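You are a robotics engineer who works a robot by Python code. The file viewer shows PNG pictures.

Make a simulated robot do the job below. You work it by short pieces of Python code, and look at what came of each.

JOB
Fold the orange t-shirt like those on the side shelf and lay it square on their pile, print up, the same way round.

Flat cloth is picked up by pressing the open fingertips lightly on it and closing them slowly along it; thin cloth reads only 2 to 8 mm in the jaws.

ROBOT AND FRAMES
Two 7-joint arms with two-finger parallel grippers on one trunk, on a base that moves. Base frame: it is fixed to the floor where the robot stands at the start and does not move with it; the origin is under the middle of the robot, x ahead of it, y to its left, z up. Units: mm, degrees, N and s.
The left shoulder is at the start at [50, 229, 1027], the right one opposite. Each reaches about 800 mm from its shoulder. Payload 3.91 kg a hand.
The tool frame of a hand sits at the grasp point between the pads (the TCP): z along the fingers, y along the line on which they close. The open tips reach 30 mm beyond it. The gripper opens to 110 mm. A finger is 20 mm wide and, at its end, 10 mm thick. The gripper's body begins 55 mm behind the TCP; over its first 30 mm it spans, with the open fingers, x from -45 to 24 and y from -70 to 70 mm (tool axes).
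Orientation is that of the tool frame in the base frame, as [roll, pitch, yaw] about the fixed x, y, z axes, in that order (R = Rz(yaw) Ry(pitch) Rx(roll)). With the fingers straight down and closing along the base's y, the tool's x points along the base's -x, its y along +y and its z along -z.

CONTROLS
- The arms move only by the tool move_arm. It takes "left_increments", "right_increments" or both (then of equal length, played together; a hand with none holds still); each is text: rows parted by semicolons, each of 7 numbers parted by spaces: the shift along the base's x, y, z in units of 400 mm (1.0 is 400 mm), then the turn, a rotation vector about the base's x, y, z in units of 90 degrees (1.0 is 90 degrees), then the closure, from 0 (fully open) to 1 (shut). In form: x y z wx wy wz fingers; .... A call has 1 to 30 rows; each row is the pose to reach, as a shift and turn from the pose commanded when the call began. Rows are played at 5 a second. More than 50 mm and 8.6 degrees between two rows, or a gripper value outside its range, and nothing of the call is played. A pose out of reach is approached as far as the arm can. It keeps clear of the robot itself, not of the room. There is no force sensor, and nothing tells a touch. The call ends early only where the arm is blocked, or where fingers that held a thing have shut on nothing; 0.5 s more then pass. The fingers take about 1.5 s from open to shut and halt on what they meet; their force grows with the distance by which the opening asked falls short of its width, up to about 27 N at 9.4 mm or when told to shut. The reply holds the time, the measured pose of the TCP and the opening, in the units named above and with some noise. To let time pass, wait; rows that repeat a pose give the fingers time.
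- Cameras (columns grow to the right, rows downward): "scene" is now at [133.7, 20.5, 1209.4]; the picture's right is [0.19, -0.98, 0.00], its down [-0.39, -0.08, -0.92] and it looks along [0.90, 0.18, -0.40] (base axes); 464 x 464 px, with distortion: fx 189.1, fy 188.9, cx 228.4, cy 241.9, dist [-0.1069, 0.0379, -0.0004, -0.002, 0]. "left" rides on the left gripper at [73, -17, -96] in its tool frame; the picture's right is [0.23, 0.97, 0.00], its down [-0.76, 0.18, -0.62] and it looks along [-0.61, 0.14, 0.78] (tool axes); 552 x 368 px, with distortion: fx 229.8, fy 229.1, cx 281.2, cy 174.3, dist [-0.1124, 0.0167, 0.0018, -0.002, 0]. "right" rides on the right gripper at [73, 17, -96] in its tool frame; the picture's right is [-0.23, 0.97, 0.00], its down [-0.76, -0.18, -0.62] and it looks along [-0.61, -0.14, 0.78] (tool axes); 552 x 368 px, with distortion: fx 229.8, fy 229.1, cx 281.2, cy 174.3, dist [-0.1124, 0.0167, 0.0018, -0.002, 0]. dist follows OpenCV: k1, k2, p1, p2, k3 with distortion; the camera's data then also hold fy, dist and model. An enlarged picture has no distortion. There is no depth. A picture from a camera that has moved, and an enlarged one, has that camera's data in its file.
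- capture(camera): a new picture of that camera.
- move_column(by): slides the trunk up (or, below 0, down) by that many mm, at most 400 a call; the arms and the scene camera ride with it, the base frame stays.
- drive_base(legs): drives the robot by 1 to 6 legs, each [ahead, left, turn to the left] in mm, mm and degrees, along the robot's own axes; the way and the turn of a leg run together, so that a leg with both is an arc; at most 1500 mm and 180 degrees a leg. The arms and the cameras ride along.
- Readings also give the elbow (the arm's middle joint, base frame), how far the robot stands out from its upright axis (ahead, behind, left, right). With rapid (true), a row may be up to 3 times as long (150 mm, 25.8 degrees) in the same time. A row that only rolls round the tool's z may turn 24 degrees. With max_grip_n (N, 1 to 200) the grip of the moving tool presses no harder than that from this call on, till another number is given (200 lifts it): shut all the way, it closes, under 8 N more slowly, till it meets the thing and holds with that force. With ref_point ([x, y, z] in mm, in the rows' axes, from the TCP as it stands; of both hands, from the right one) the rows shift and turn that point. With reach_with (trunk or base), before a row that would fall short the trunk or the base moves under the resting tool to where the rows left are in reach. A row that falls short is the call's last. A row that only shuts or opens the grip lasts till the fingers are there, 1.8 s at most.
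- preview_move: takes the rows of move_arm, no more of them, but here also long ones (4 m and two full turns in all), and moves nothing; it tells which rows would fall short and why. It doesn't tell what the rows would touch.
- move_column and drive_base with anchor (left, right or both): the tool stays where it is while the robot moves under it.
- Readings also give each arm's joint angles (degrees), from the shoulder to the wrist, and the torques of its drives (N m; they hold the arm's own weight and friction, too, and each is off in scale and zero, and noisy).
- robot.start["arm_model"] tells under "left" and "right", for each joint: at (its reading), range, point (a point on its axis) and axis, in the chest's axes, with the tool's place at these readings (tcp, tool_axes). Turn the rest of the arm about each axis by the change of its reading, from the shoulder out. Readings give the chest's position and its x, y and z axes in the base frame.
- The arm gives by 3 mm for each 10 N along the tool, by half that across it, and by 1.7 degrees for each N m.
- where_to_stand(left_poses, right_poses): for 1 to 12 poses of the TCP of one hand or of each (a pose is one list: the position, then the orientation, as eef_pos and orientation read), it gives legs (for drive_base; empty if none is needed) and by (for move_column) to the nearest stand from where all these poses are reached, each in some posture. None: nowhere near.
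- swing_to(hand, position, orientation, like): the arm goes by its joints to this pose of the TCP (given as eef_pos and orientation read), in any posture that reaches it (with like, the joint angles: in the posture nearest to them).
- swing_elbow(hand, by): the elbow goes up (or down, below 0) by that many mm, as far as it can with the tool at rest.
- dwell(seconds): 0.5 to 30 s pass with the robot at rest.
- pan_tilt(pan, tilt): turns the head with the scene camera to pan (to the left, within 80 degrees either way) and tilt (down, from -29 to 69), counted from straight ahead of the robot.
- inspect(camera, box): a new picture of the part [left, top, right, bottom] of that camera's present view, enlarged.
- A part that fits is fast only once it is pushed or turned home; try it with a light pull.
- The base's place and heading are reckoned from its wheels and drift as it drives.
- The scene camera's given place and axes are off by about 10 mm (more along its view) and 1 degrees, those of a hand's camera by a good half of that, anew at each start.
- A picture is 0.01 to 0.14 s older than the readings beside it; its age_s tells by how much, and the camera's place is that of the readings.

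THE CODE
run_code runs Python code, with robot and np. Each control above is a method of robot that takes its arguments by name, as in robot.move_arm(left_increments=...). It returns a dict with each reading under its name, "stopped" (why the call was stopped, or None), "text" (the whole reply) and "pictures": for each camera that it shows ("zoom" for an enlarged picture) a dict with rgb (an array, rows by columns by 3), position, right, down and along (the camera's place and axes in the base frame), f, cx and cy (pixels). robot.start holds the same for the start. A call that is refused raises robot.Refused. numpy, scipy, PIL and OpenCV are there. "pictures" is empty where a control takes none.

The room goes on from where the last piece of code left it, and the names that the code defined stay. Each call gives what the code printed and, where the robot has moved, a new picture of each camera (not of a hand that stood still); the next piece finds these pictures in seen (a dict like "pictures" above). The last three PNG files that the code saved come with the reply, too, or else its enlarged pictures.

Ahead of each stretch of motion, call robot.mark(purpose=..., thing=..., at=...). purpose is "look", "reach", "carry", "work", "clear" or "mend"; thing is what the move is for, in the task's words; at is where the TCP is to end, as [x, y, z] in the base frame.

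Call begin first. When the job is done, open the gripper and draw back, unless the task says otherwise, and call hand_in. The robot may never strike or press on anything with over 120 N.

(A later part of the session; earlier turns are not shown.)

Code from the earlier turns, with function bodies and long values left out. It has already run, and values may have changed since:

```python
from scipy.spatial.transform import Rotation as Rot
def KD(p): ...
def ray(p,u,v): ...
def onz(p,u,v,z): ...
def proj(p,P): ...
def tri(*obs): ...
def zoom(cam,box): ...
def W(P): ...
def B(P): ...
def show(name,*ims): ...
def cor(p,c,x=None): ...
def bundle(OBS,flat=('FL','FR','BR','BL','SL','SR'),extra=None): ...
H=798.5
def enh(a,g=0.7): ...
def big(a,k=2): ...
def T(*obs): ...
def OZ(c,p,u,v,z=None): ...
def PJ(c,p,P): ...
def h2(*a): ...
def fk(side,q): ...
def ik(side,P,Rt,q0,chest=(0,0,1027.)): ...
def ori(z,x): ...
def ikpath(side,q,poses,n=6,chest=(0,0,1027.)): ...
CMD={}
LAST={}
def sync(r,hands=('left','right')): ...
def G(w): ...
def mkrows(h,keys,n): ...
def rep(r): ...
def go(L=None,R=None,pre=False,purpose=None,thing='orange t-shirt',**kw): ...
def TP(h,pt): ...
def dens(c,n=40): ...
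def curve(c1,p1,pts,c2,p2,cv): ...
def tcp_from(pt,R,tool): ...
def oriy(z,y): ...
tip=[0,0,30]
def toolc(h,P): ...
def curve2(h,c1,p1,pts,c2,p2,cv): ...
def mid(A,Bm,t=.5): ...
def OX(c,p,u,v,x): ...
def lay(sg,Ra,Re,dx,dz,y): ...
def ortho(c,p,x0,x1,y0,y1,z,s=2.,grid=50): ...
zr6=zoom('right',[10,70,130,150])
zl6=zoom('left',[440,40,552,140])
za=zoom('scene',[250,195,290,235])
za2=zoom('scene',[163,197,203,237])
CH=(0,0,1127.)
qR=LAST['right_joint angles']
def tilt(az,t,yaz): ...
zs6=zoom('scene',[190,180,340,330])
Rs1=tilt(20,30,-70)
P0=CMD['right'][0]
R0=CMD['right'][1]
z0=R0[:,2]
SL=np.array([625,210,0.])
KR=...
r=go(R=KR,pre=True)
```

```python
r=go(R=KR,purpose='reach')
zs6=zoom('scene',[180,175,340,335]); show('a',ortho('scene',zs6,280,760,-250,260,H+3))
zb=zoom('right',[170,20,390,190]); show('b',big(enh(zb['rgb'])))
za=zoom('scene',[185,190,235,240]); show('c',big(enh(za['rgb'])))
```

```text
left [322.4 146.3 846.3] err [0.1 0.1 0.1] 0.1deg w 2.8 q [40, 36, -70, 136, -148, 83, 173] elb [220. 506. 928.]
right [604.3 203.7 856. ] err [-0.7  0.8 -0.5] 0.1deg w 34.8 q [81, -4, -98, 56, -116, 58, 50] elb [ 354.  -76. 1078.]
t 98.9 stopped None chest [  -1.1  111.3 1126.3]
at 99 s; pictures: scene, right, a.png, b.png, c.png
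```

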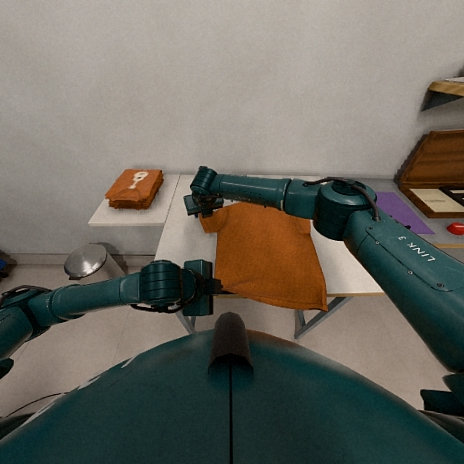

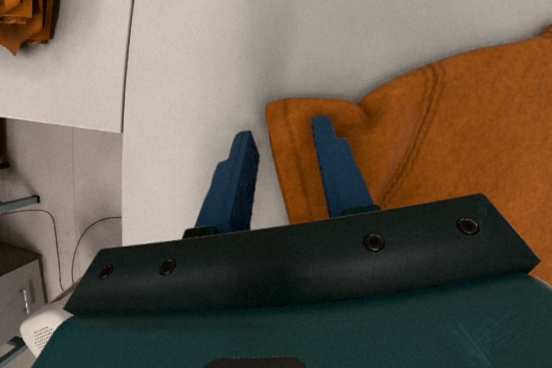

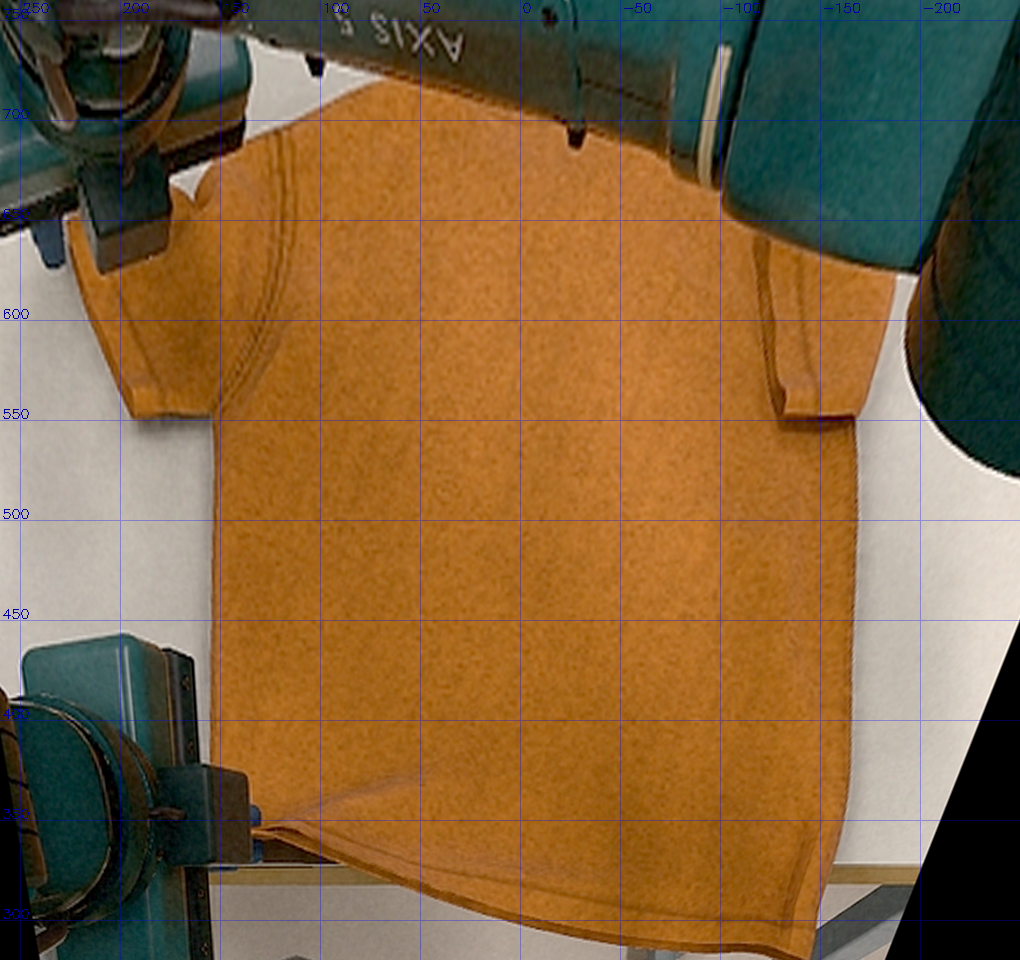

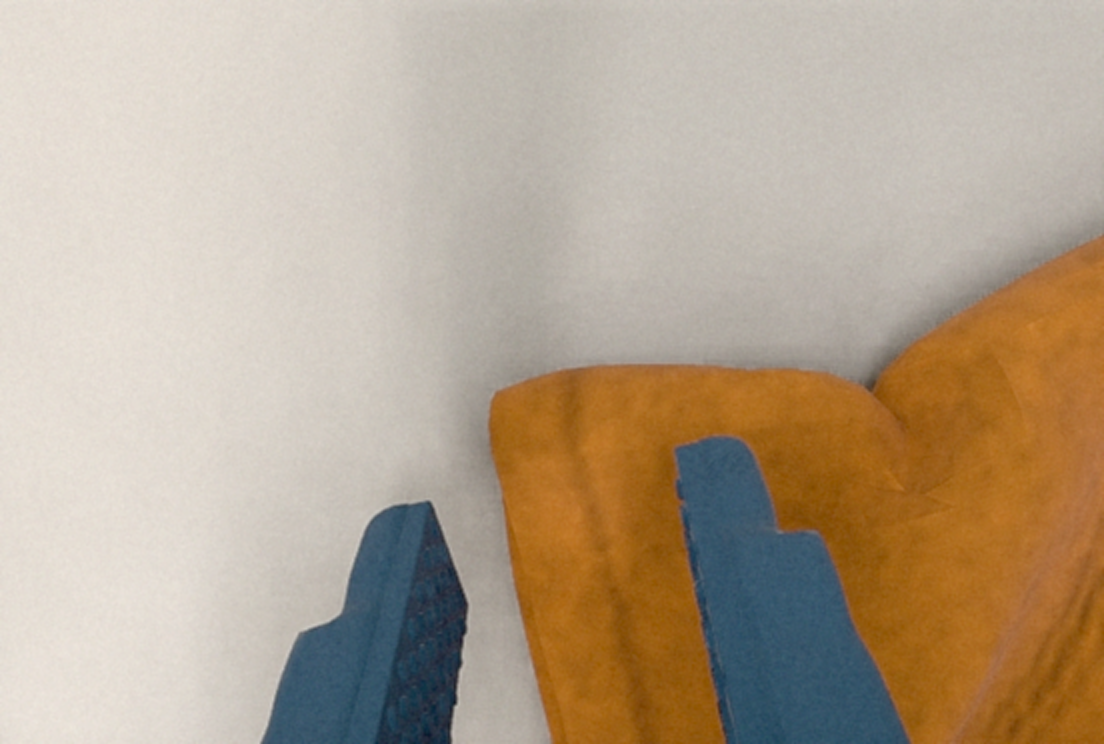

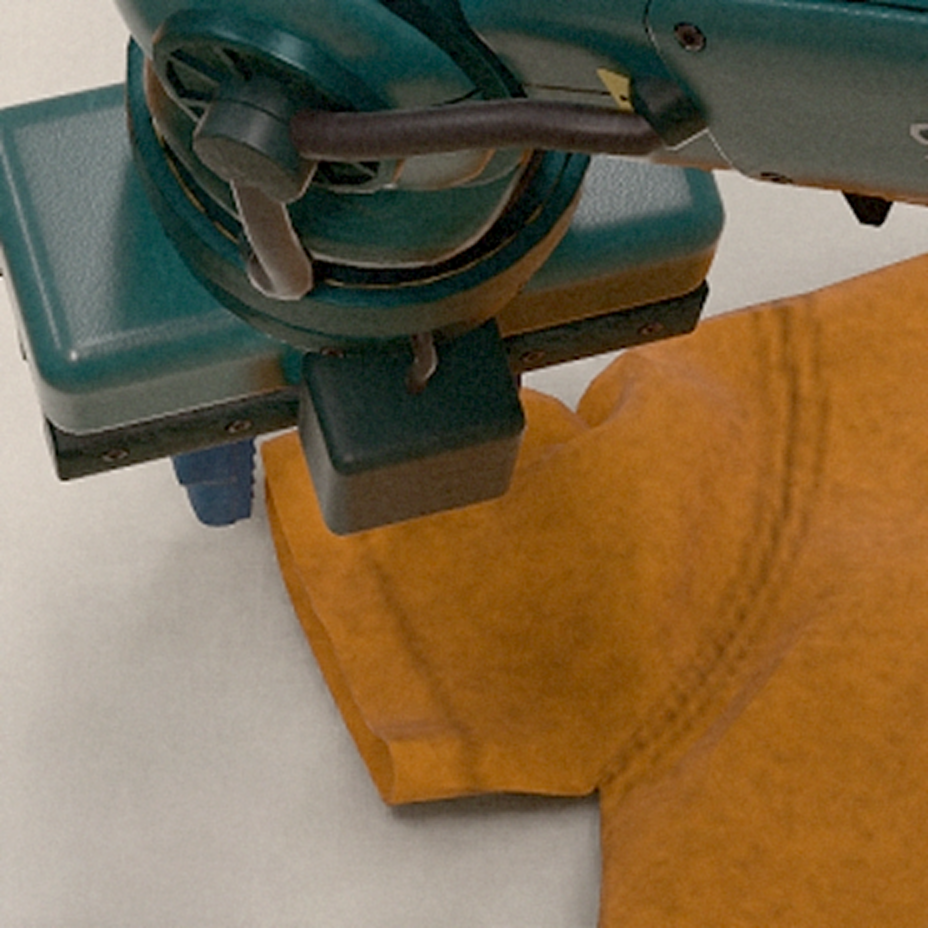

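```python
print('top corner',T(('scene',za2,*h2(147,402)),('right',zb,*h2(492,397))))
print('notch',T(('scene',za2,*h2(550,360)),('right',zb,*h2(872,389))))
print('edge',OZ('right',zb,*h2(507,520),H+2),OZ('right',zb,*h2(545,740),H+2))
print(2*PJ('right',zb,TP('right',[[10,17.4,30],[10,-17.4,30],[-10,-17.4,30]])),'seen (676,447),(429,501),(468,605)')
print(TP('right',[[0,17.4,30],[0,-17.4,30],[-10,0,30]]))
print(LAST['right_joint torques'])
```

```text
top corner (array([638.2, 224.7, 810.2]), [1.3, 1.3])
notch (array([648.4, 162. , 809.1]), [2.6, 2.6])
edge [617.7 222.5 800.5] [577.9 209.8 800.5]
[[665.8 442.2]
 [430.9 494.7]
 [471.  604.2]] seen (676,447),(429,501),(468,605)
[[624.3 192.4 830. ]
 [612.5 225.2 830. ]
 [610.3 205.8 825. ]]
[15.17, -0.52, 4.93, 0.25, -0.33, -0.46, 0.1]
at 99 s; pictures: none, as the robot has not moved
```

```python
r=go(R=[(4,tcp_from([624,213,H+10],Rs1,tip),None,None),(7,tcp_from([624,213,H+3.5],Rs1,tip),None,None)],purpose='reach')
print(LAST['right_joint torques'])
zb=zoom('right',[200,60,370,190]); show('b',big(enh(zb['rgb'])))
```

```text
left [321.1 146.  846.4] err [-1.1 -0.2  0.2] 0.1deg w 2.8 q [40, 36, -70, 136, -148, 83, 173] elb [220. 506. 928.]
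right [609.8 208.3 835.5] err [-0.1  0.4  7.5] 0.8deg w 34.8 q [79, -7, -99, 50, -117, 55, 48] elb [ 349.  -62. 1065.]
t 100.6 stopped None chest [  -2.5  111.1 1126.6]
[7.24, -1.27, 1.74, -0.53, 0.54, -0.22, 0.17]
at 101 s; pictures: scene, right, b.png
```

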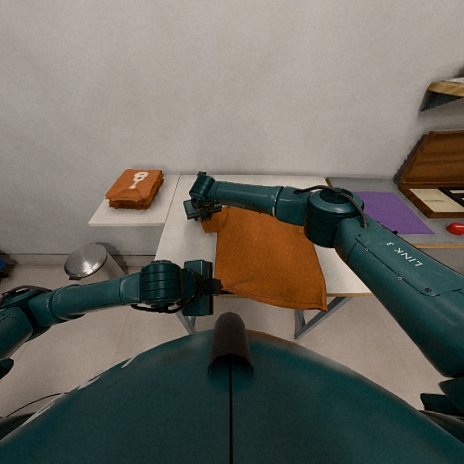

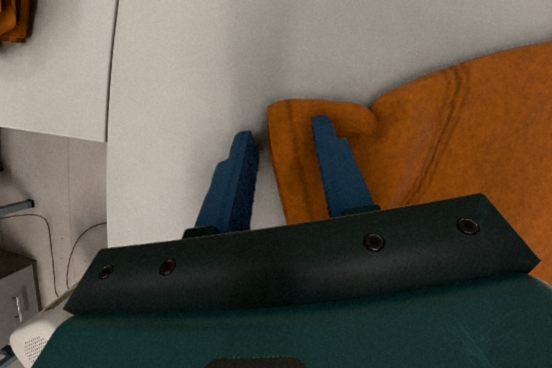

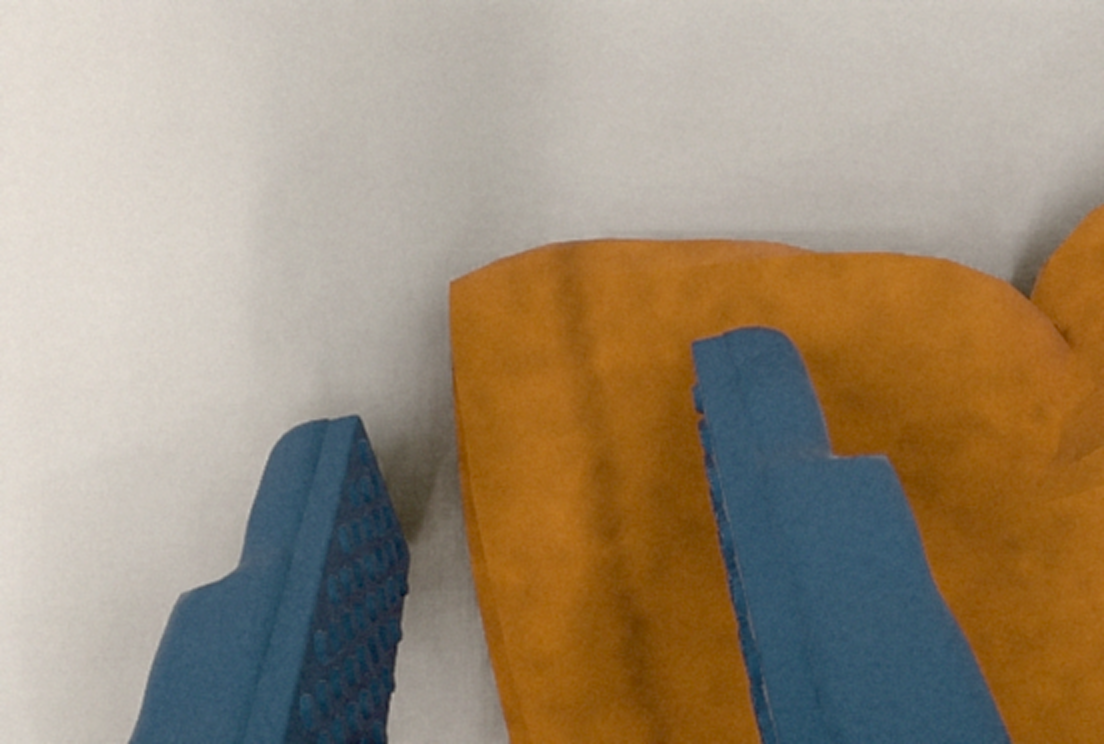

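```python
H=801.0
yt=Rs1[:,1]
p=np.array([624,213,807.5])
K=[(1,tcp_from(p,Rs1,tip),None,G(36)),(5,tcp_from(p+4*yt,Rs1,tip),None,G(12)),(6,None,None,1.),(7,None,None,1.),(8,None,None,1.),(12,tcp_from(p+8*yt+[0,0,28],Rs1,tip),None,1.)]
r=go(R=K,purpose='reach')
zb=zoom('right',[200,60,370,190]); show('b',big(enh(zb['rgb'])))
za=zoom('scene',[185,190,235,240]); show('c',big(enh(za['rgb'])))
```

```text
left [321.9 146.2 846.2] err [-0.3  0.   0. ] 0.1deg w 2.8 q [40, 36, -70, 136, -148, 83, 173] elb [220. 506. 928.]
right [612.5 200.4 861.7] err [-0.1  0.   0.2] 0.3deg w 4.4 q [82, -4, -97, 54, -115, 58, 47] elb [ 353.  -74. 1080.]
t 113.6 stopped None chest [  -1.3  111.1 1126.4]
at 114 s; pictures: scene, right, b.png, c.png
```

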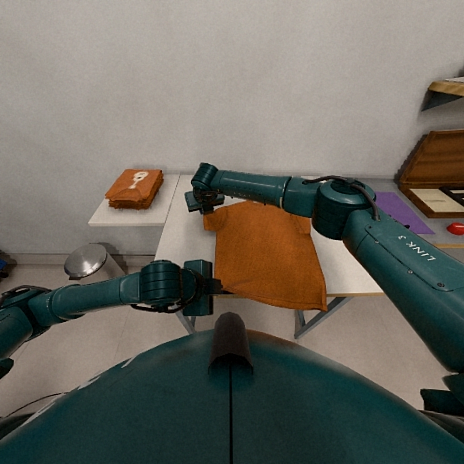

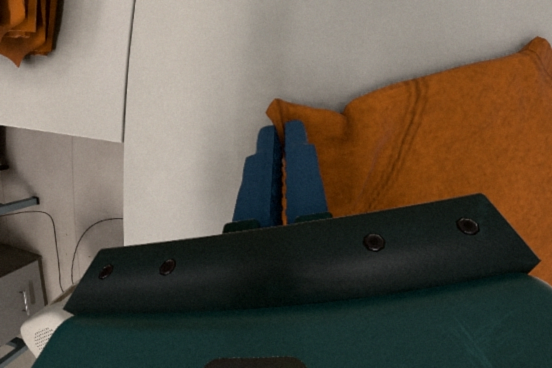

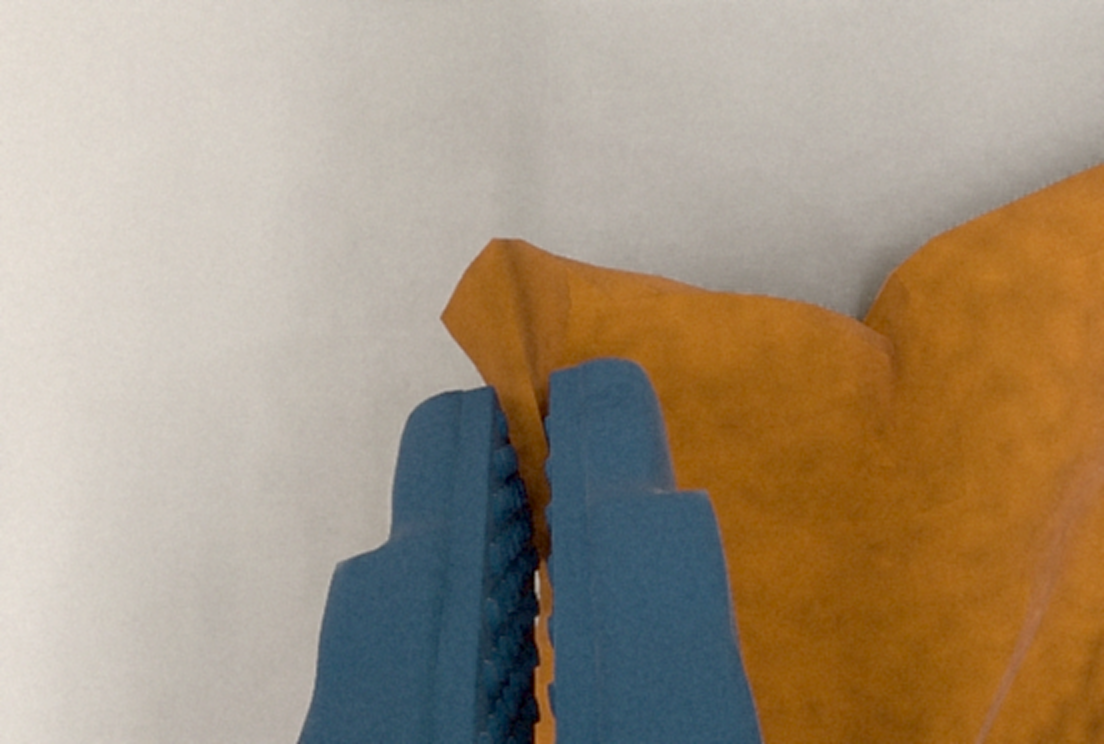

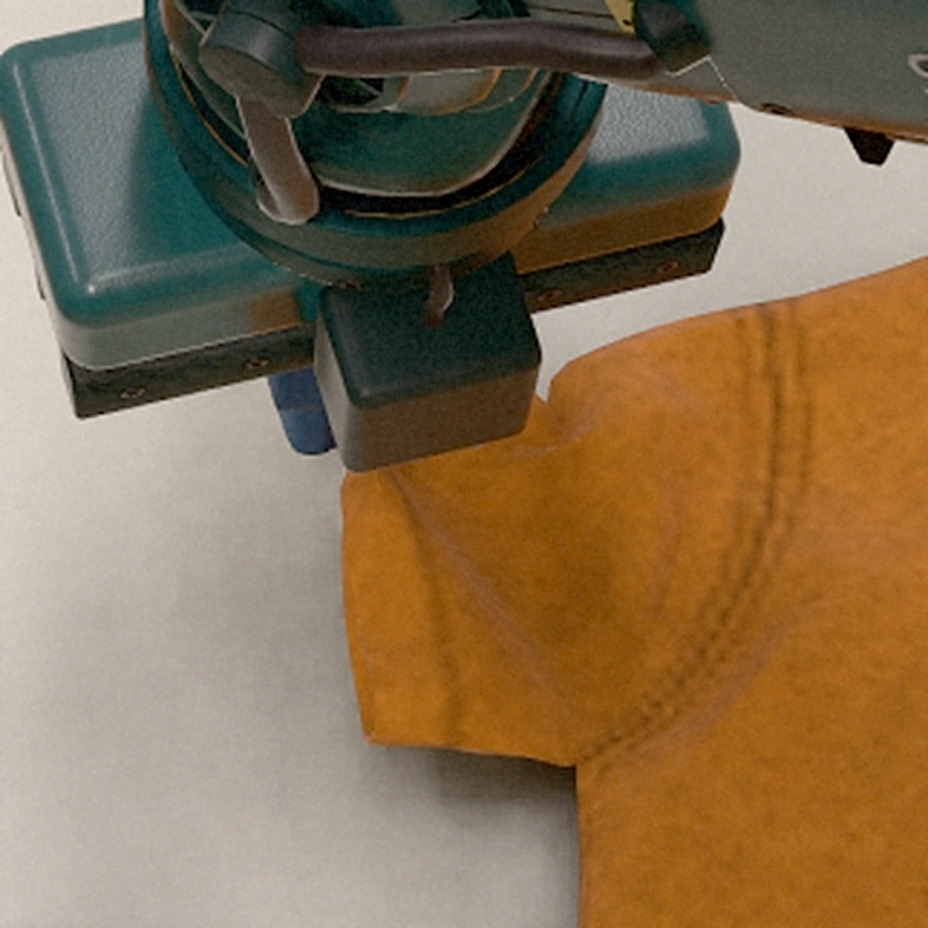

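```python
def rx(a): return Rot.from_euler('x',a,degrees=True).as_matrix()
def rz(a): return Rot.from_euler('z',a,degrees=True).as_matrix()
RL0=CMD['left'][1]
RLm=ori([.28,-.2,-.94],[1,0,.3]); RLf=ori([.25,-.08,-.96],[.1,-1,0])
RLq=mid(RL0,RLm); RLr=mid(RLm,RLf)
Rs2=rx(22)@tilt(-10,25,-105)
KL=[(7,tcp_from([326,122,845],RLq,tip),RLq,None),(13,tcp_from([320,82,858],RLm,tip),RLm,None),(19,tcp_from([318,45,848],RLr,tip),RLr,None),(26,tcp_from([317,25,826],RLf,tip),RLf,None)]
KR=[(7,tcp_from([626,165,885],mid(Rs1,Rs2,.25),tip),mid(Rs1,Rs2,.25),None),(13,tcp_from([627,82,912],mid(Rs1,Rs2,.5),tip),mid(Rs1,Rs2,.5),None),(19,tcp_from([627,2,882],mid(Rs1,Rs2,.75),tip),mid(Rs1,Rs2,.75),None),(26,tcp_from([627,-40,826],Rs2,tip),Rs2,None)]
r=go(L=KL,R=KR,pre=True)
```

```text
left max step (9, np.float64(7.8))
right max step (16, np.float64(1.8))
every row is in reach
at 114 s; pictures: scene
```

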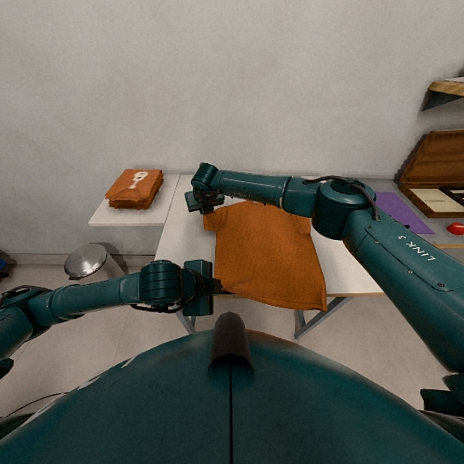

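```python
r=go(L=KL,R=KR,purpose='work')
zs6=zoom('scene',[180,175,340,335]); show('a',ortho('scene',zs6,250,760,-250,260,H+5))
```

```text
left [309.3  27.6 854.9] err [-0.1  0.1 -0. ] 0.2deg w 2.8 q [82, 1, -101, 112, -117, 84, 29] elb [ 355.  326. 1080.]
right [614.  -48.4 852.1] err [-0.5 -0.2  0.1] 0.2deg w 4.2 q [76, 37, -88, 78, -106, 52, 65] elb [ 303. -285. 1065.]
t 119.3 stopped None chest [  -1.3  111.2 1127.3]
at 119 s; pictures: scene, right, left, a.png
```

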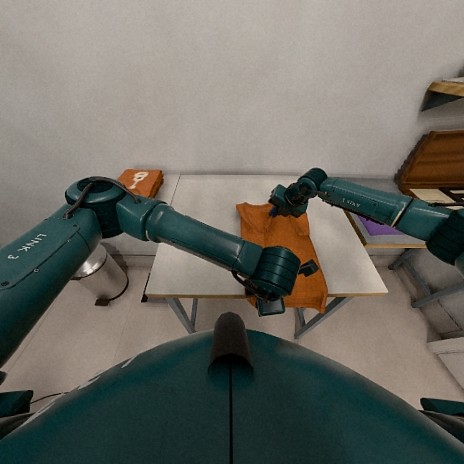

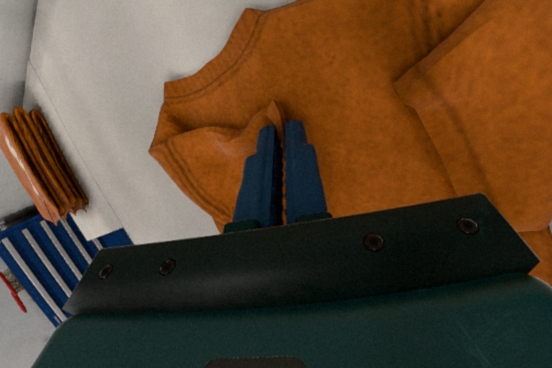

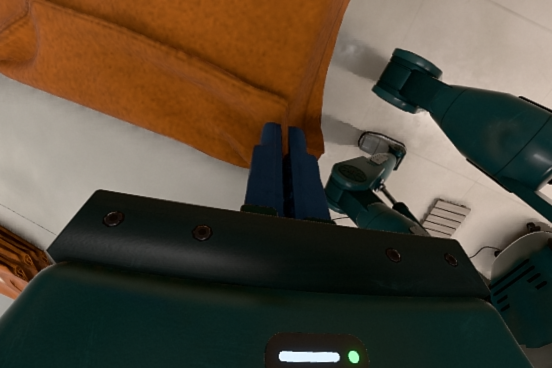

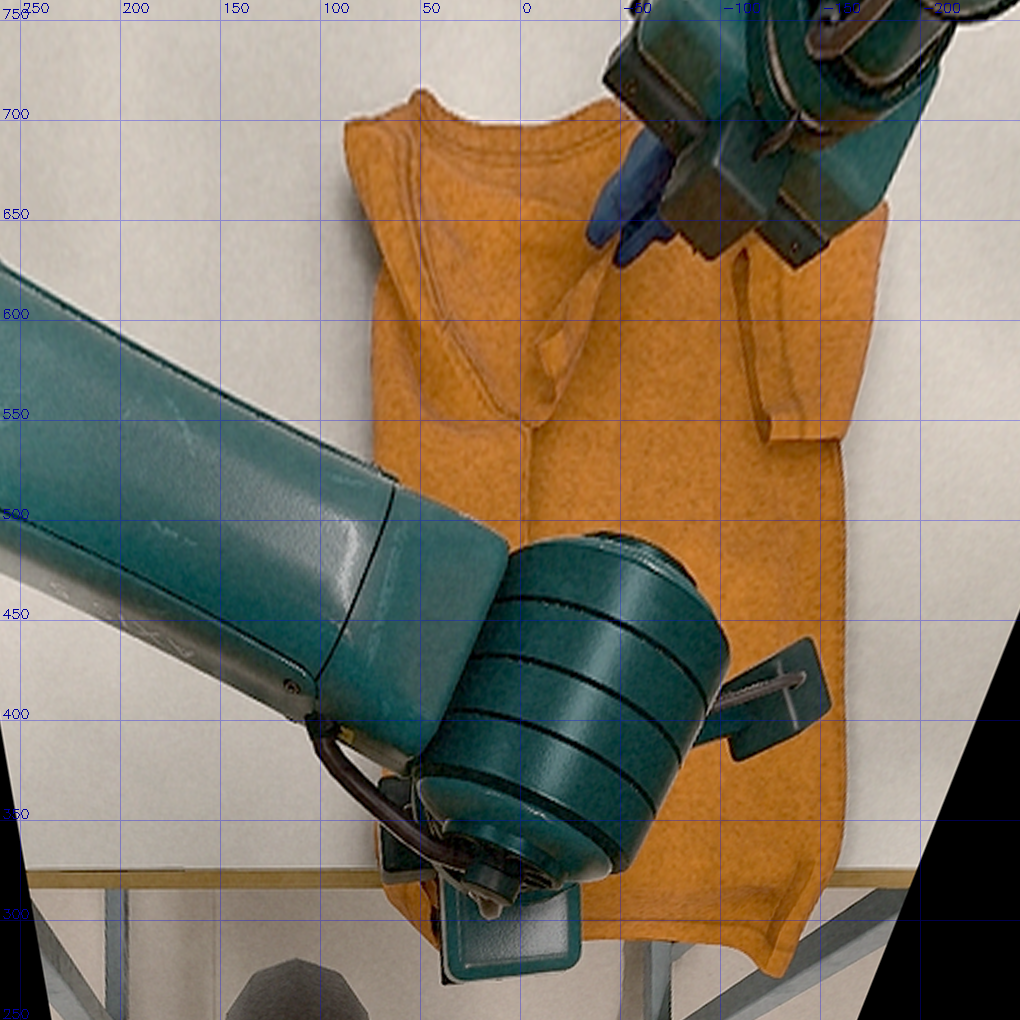

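```python
pl=seen['left'];pr=seen['right']
zl=zoom('left',[0,0,360,240]); zr=zoom('right',[130,0,480,233])
show('a',ortho('left',zl,250,760,-120,140,H+8),ortho('right',zr,480,760,-200,140,H+8,3))
za=zoom('scene',[228,192,298,262]); show('b',big(enh(za['rgb'])))
show('c',big(enh(zl['rgb'])))
```

```text
at 119 s; pictures: a.png, b.png, c.png
```

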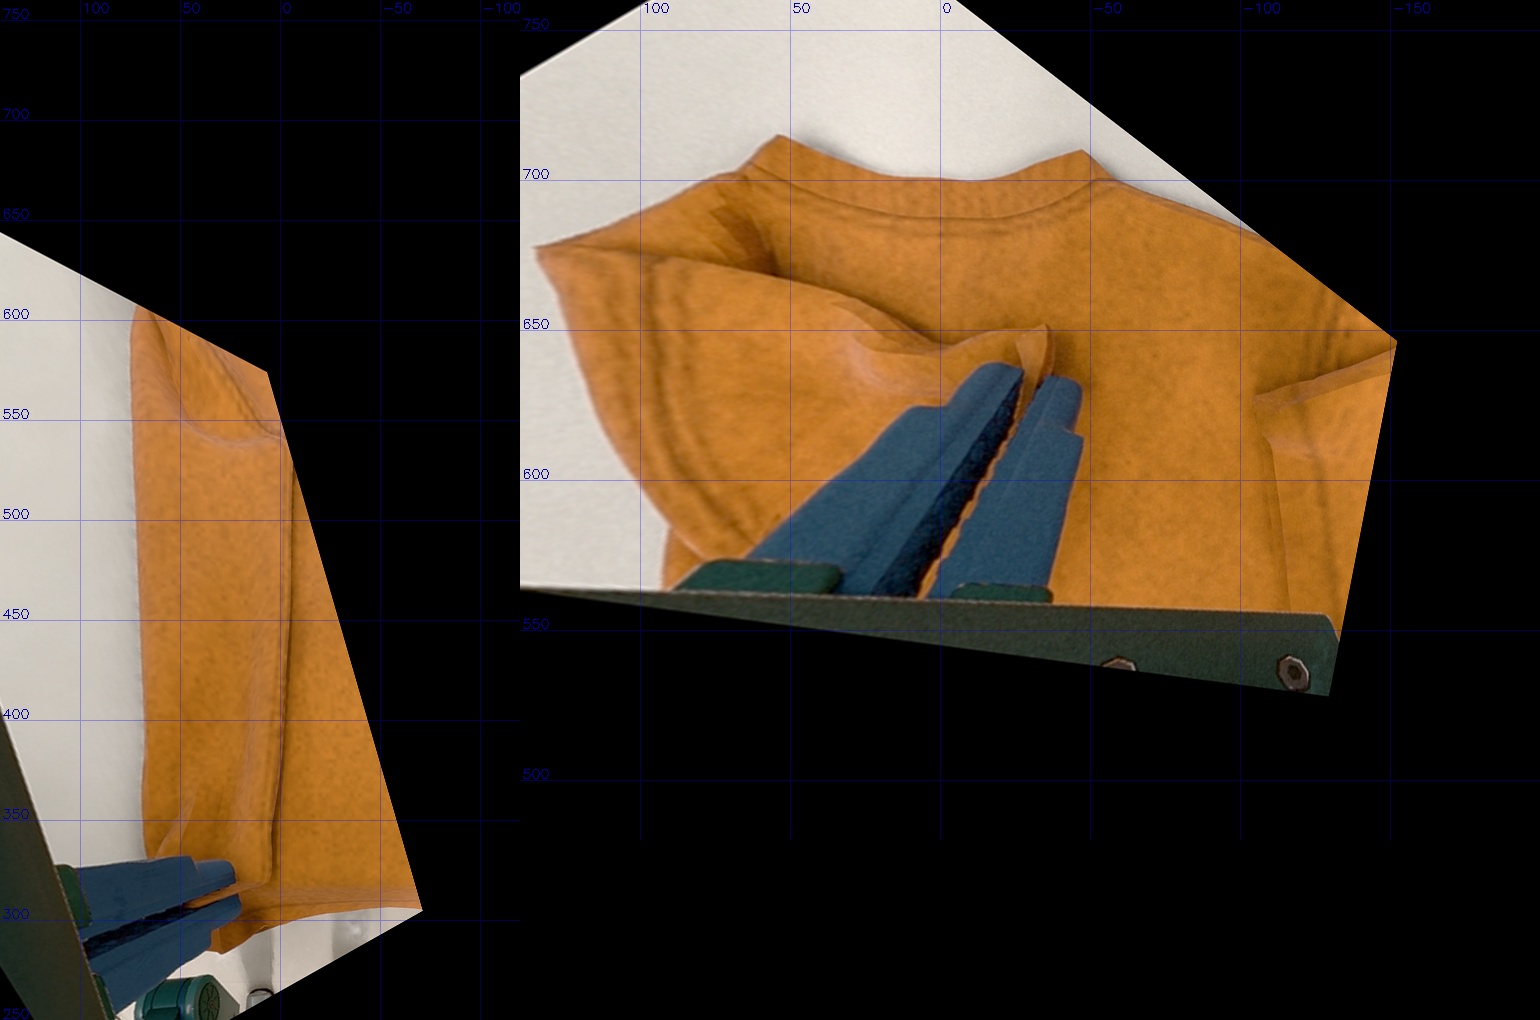

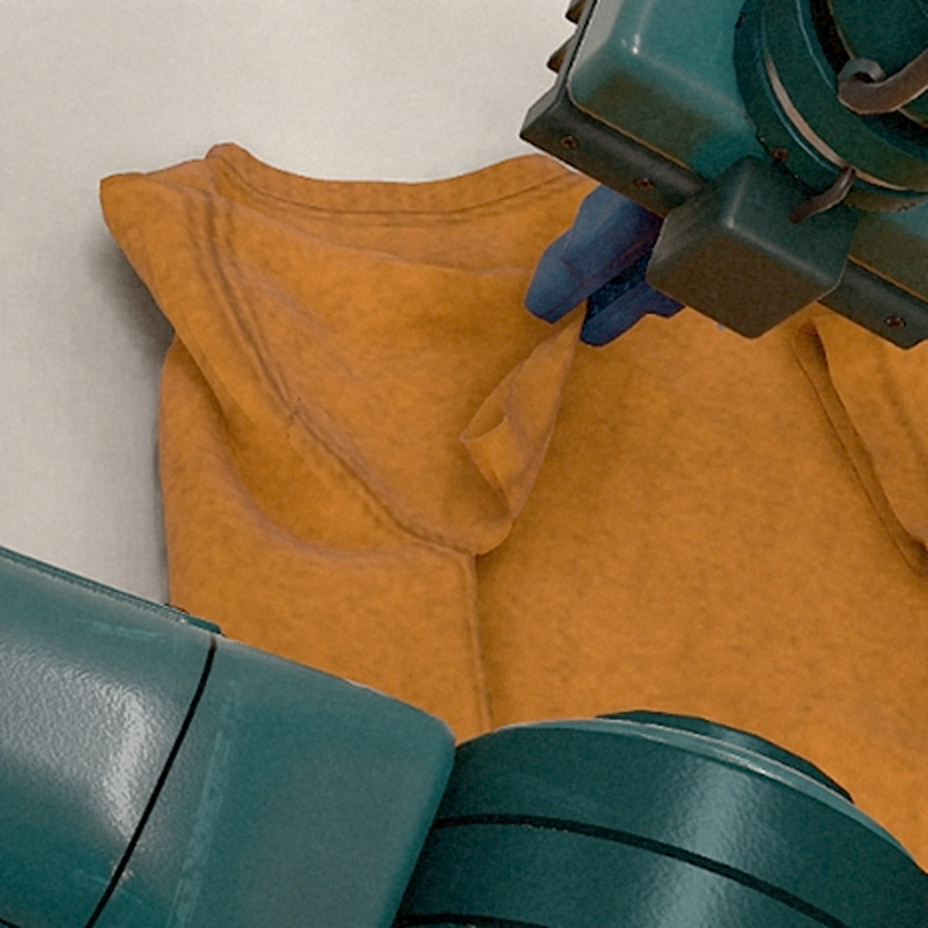

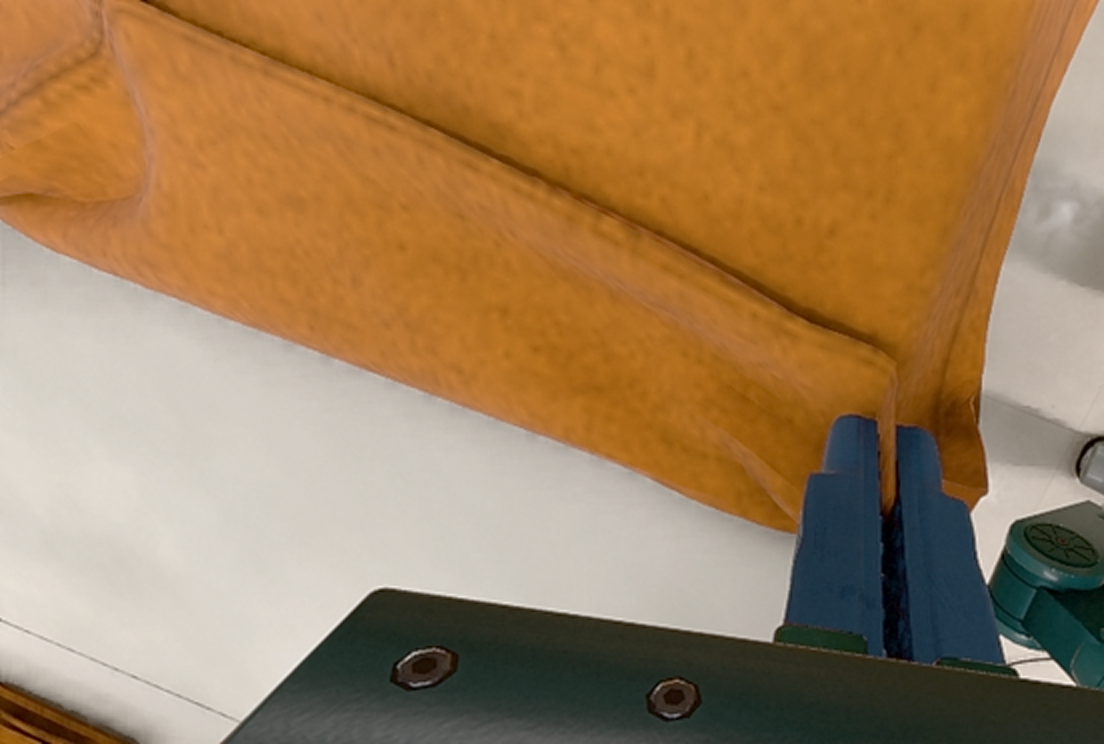

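```python
KL=[(6,tcp_from([322,42,826],RLf,tip),None,None)]
KR=[(3,tcp_from([619,-55,830],Rs2,tip),None,None),(6,tcp_from([612,-64,822],Rs2,tip),None,None)]
r=go(L=KL,R=KR,purpose='work')
def views():
    global zs6,zl,zr
    zs6=zoom('scene',[180,175,340,335]); zl=zoom('left',[0,0,360,240]); zr=zoom('right',[100,0,450,233])
    show('a',ortho('scene',zs6,250,760,-200,140,H+5),ortho('left',zl,250,760,-80,140,H+8),ortho('right',zr,480,760,-160,160,H+8))
views(); za=zoom('scene',[228,192,298,262]); show('b',big(enh(za['rgb'])))
```

```text
left [314.4  44.7 854.6] err [-0.   0.3 -0.3] 0.2deg w 2.8 q [82, 4, -101, 114, -118, 84, 28] elb [ 355.  344. 1082.]
right [599.7 -71.6 848.6] err [0.2 0.6 0.6] 0.3deg w 4.2 q [76, 41, -90, 83, -105, 50, 64] elb [ 289. -307. 1069.]
t 120.9 stopped None chest [  -1.3  111.3 1127.5]
at 121 s; pictures: scene, right, left, a.png, b.png
```

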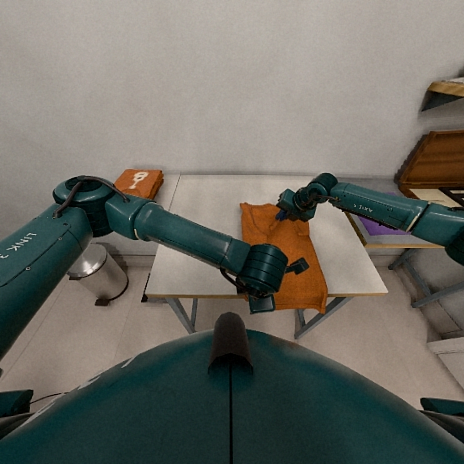

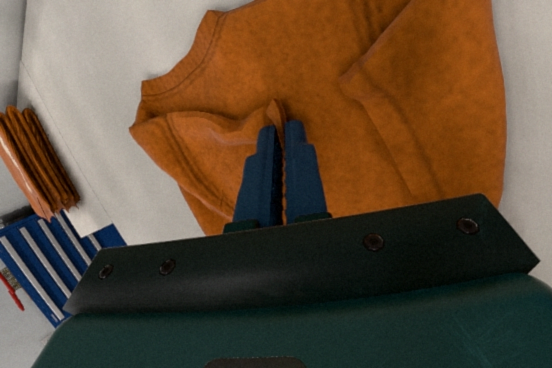

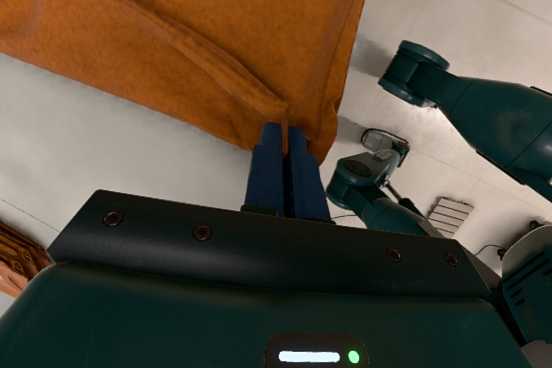

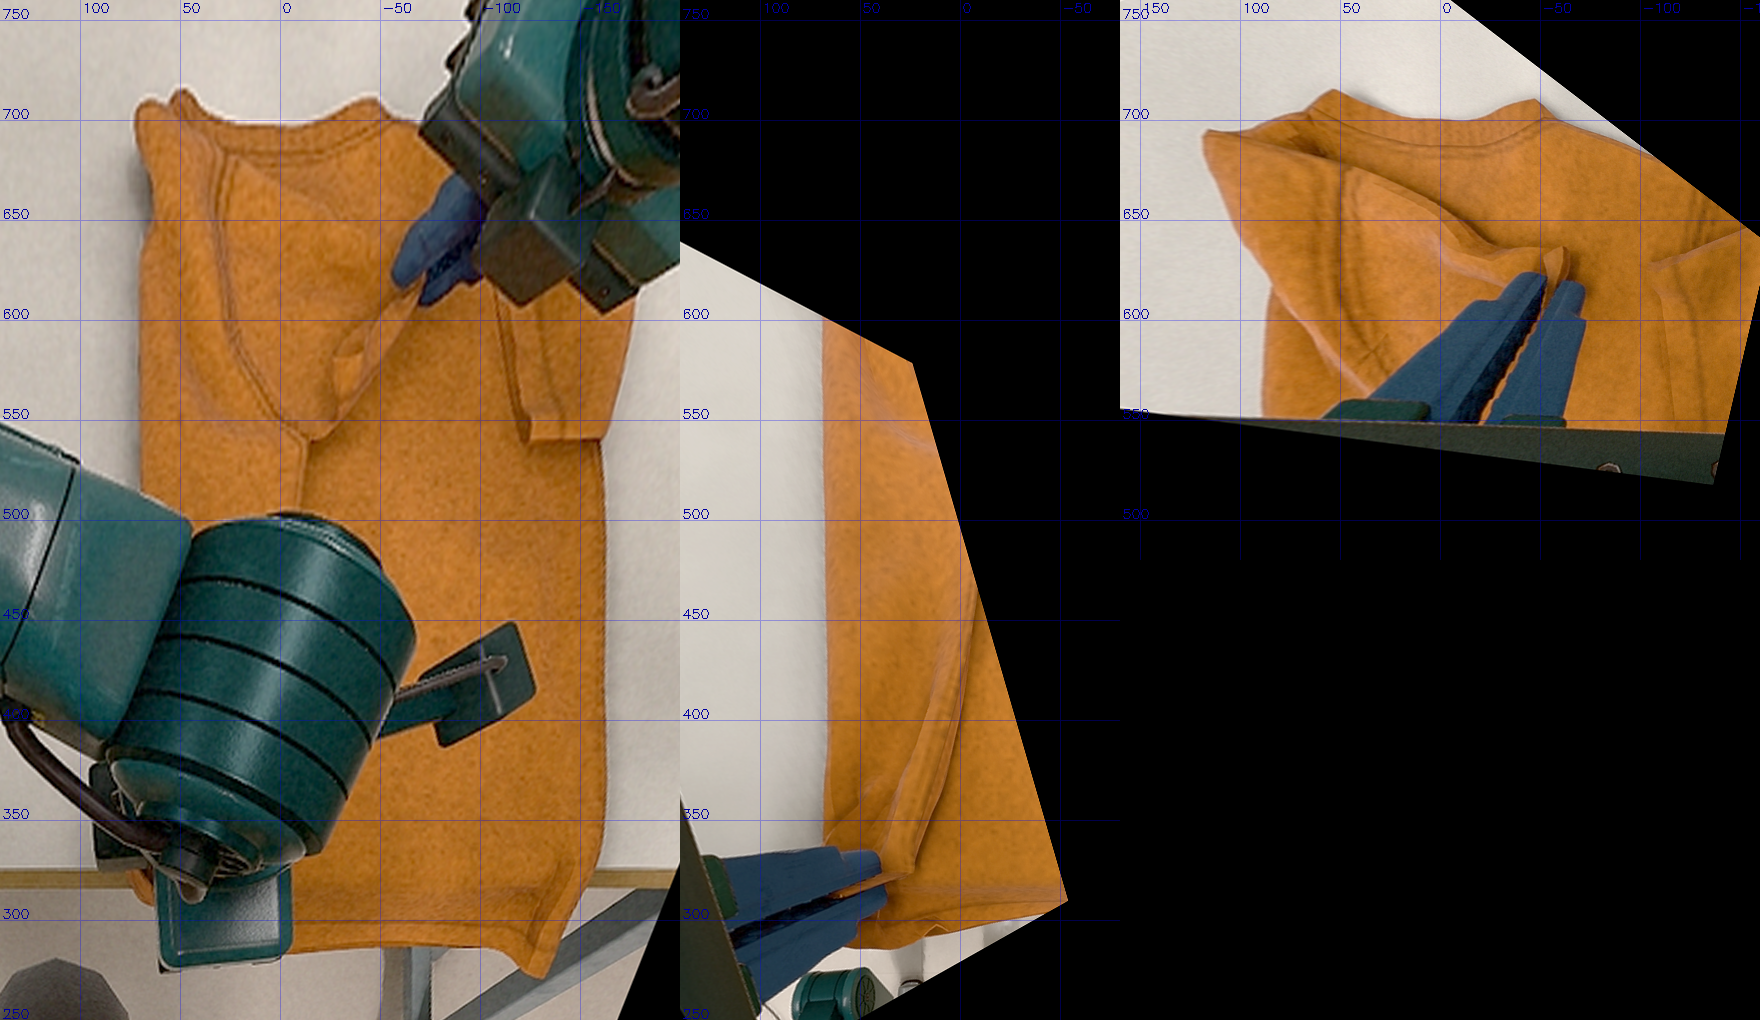

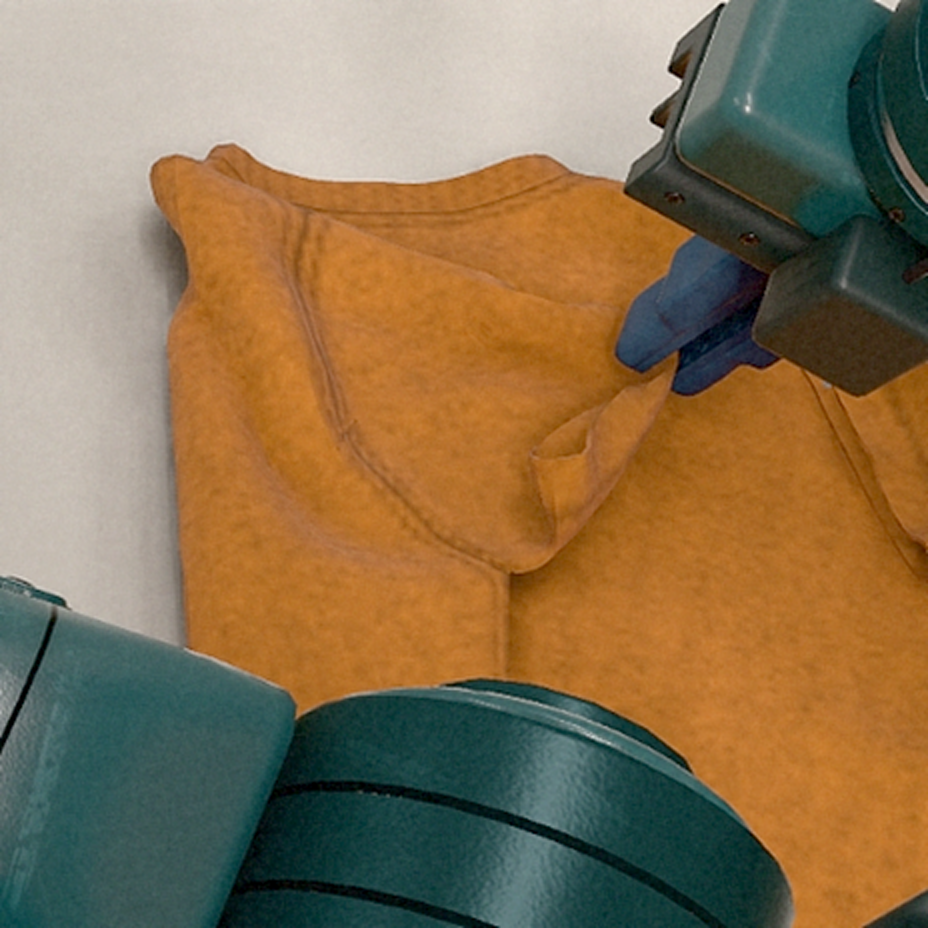

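```python
Rm=mid(Rs1,Rs2,.6)
KL=[(3,tcp_from([322,62,845],RLf,tip),None,None),(7,tcp_from([322,98,852],RLf,tip),None,None),(11,tcp_from([322,72,846],RLf,tip),None,None),(16,tcp_from([321,46,818],RLf,tip),None,None)]
KR=[(3,tcp_from([612,0,880],Rs2,tip),Rs2,None),(7,tcp_from([610,92,912],Rm,tip),Rm,None),(11,tcp_from([604,22,888],Rm,tip),Rm,None),(16,tcp_from([599,-40,824],Rs2,tip),Rs2,None)]
r=go(L=KL,R=KR,purpose='mend')
views(); za=zoom('scene',[228,192,298,262]); show('b',big(enh(za['rgb'])))
```

```text
left [313.5  48.4 846.2] err [ 0.  -0.  -0.7] 0.2deg w 2.8 q [81, 5, -102, 114, -119, 83, 28] elb [ 355.  347. 1076.]
right [586.8 -48.8 849.5] err [ 0.3 -0.7 -0.5] 0.3deg w 4.2 q [76, 40, -90, 86, -109, 52, 70] elb [ 292. -303. 1067.]
t 124.7 stopped None chest [  -1.3  111.3 1127.4]
at 125 s; pictures: scene, right, left, a.png, b.png
```

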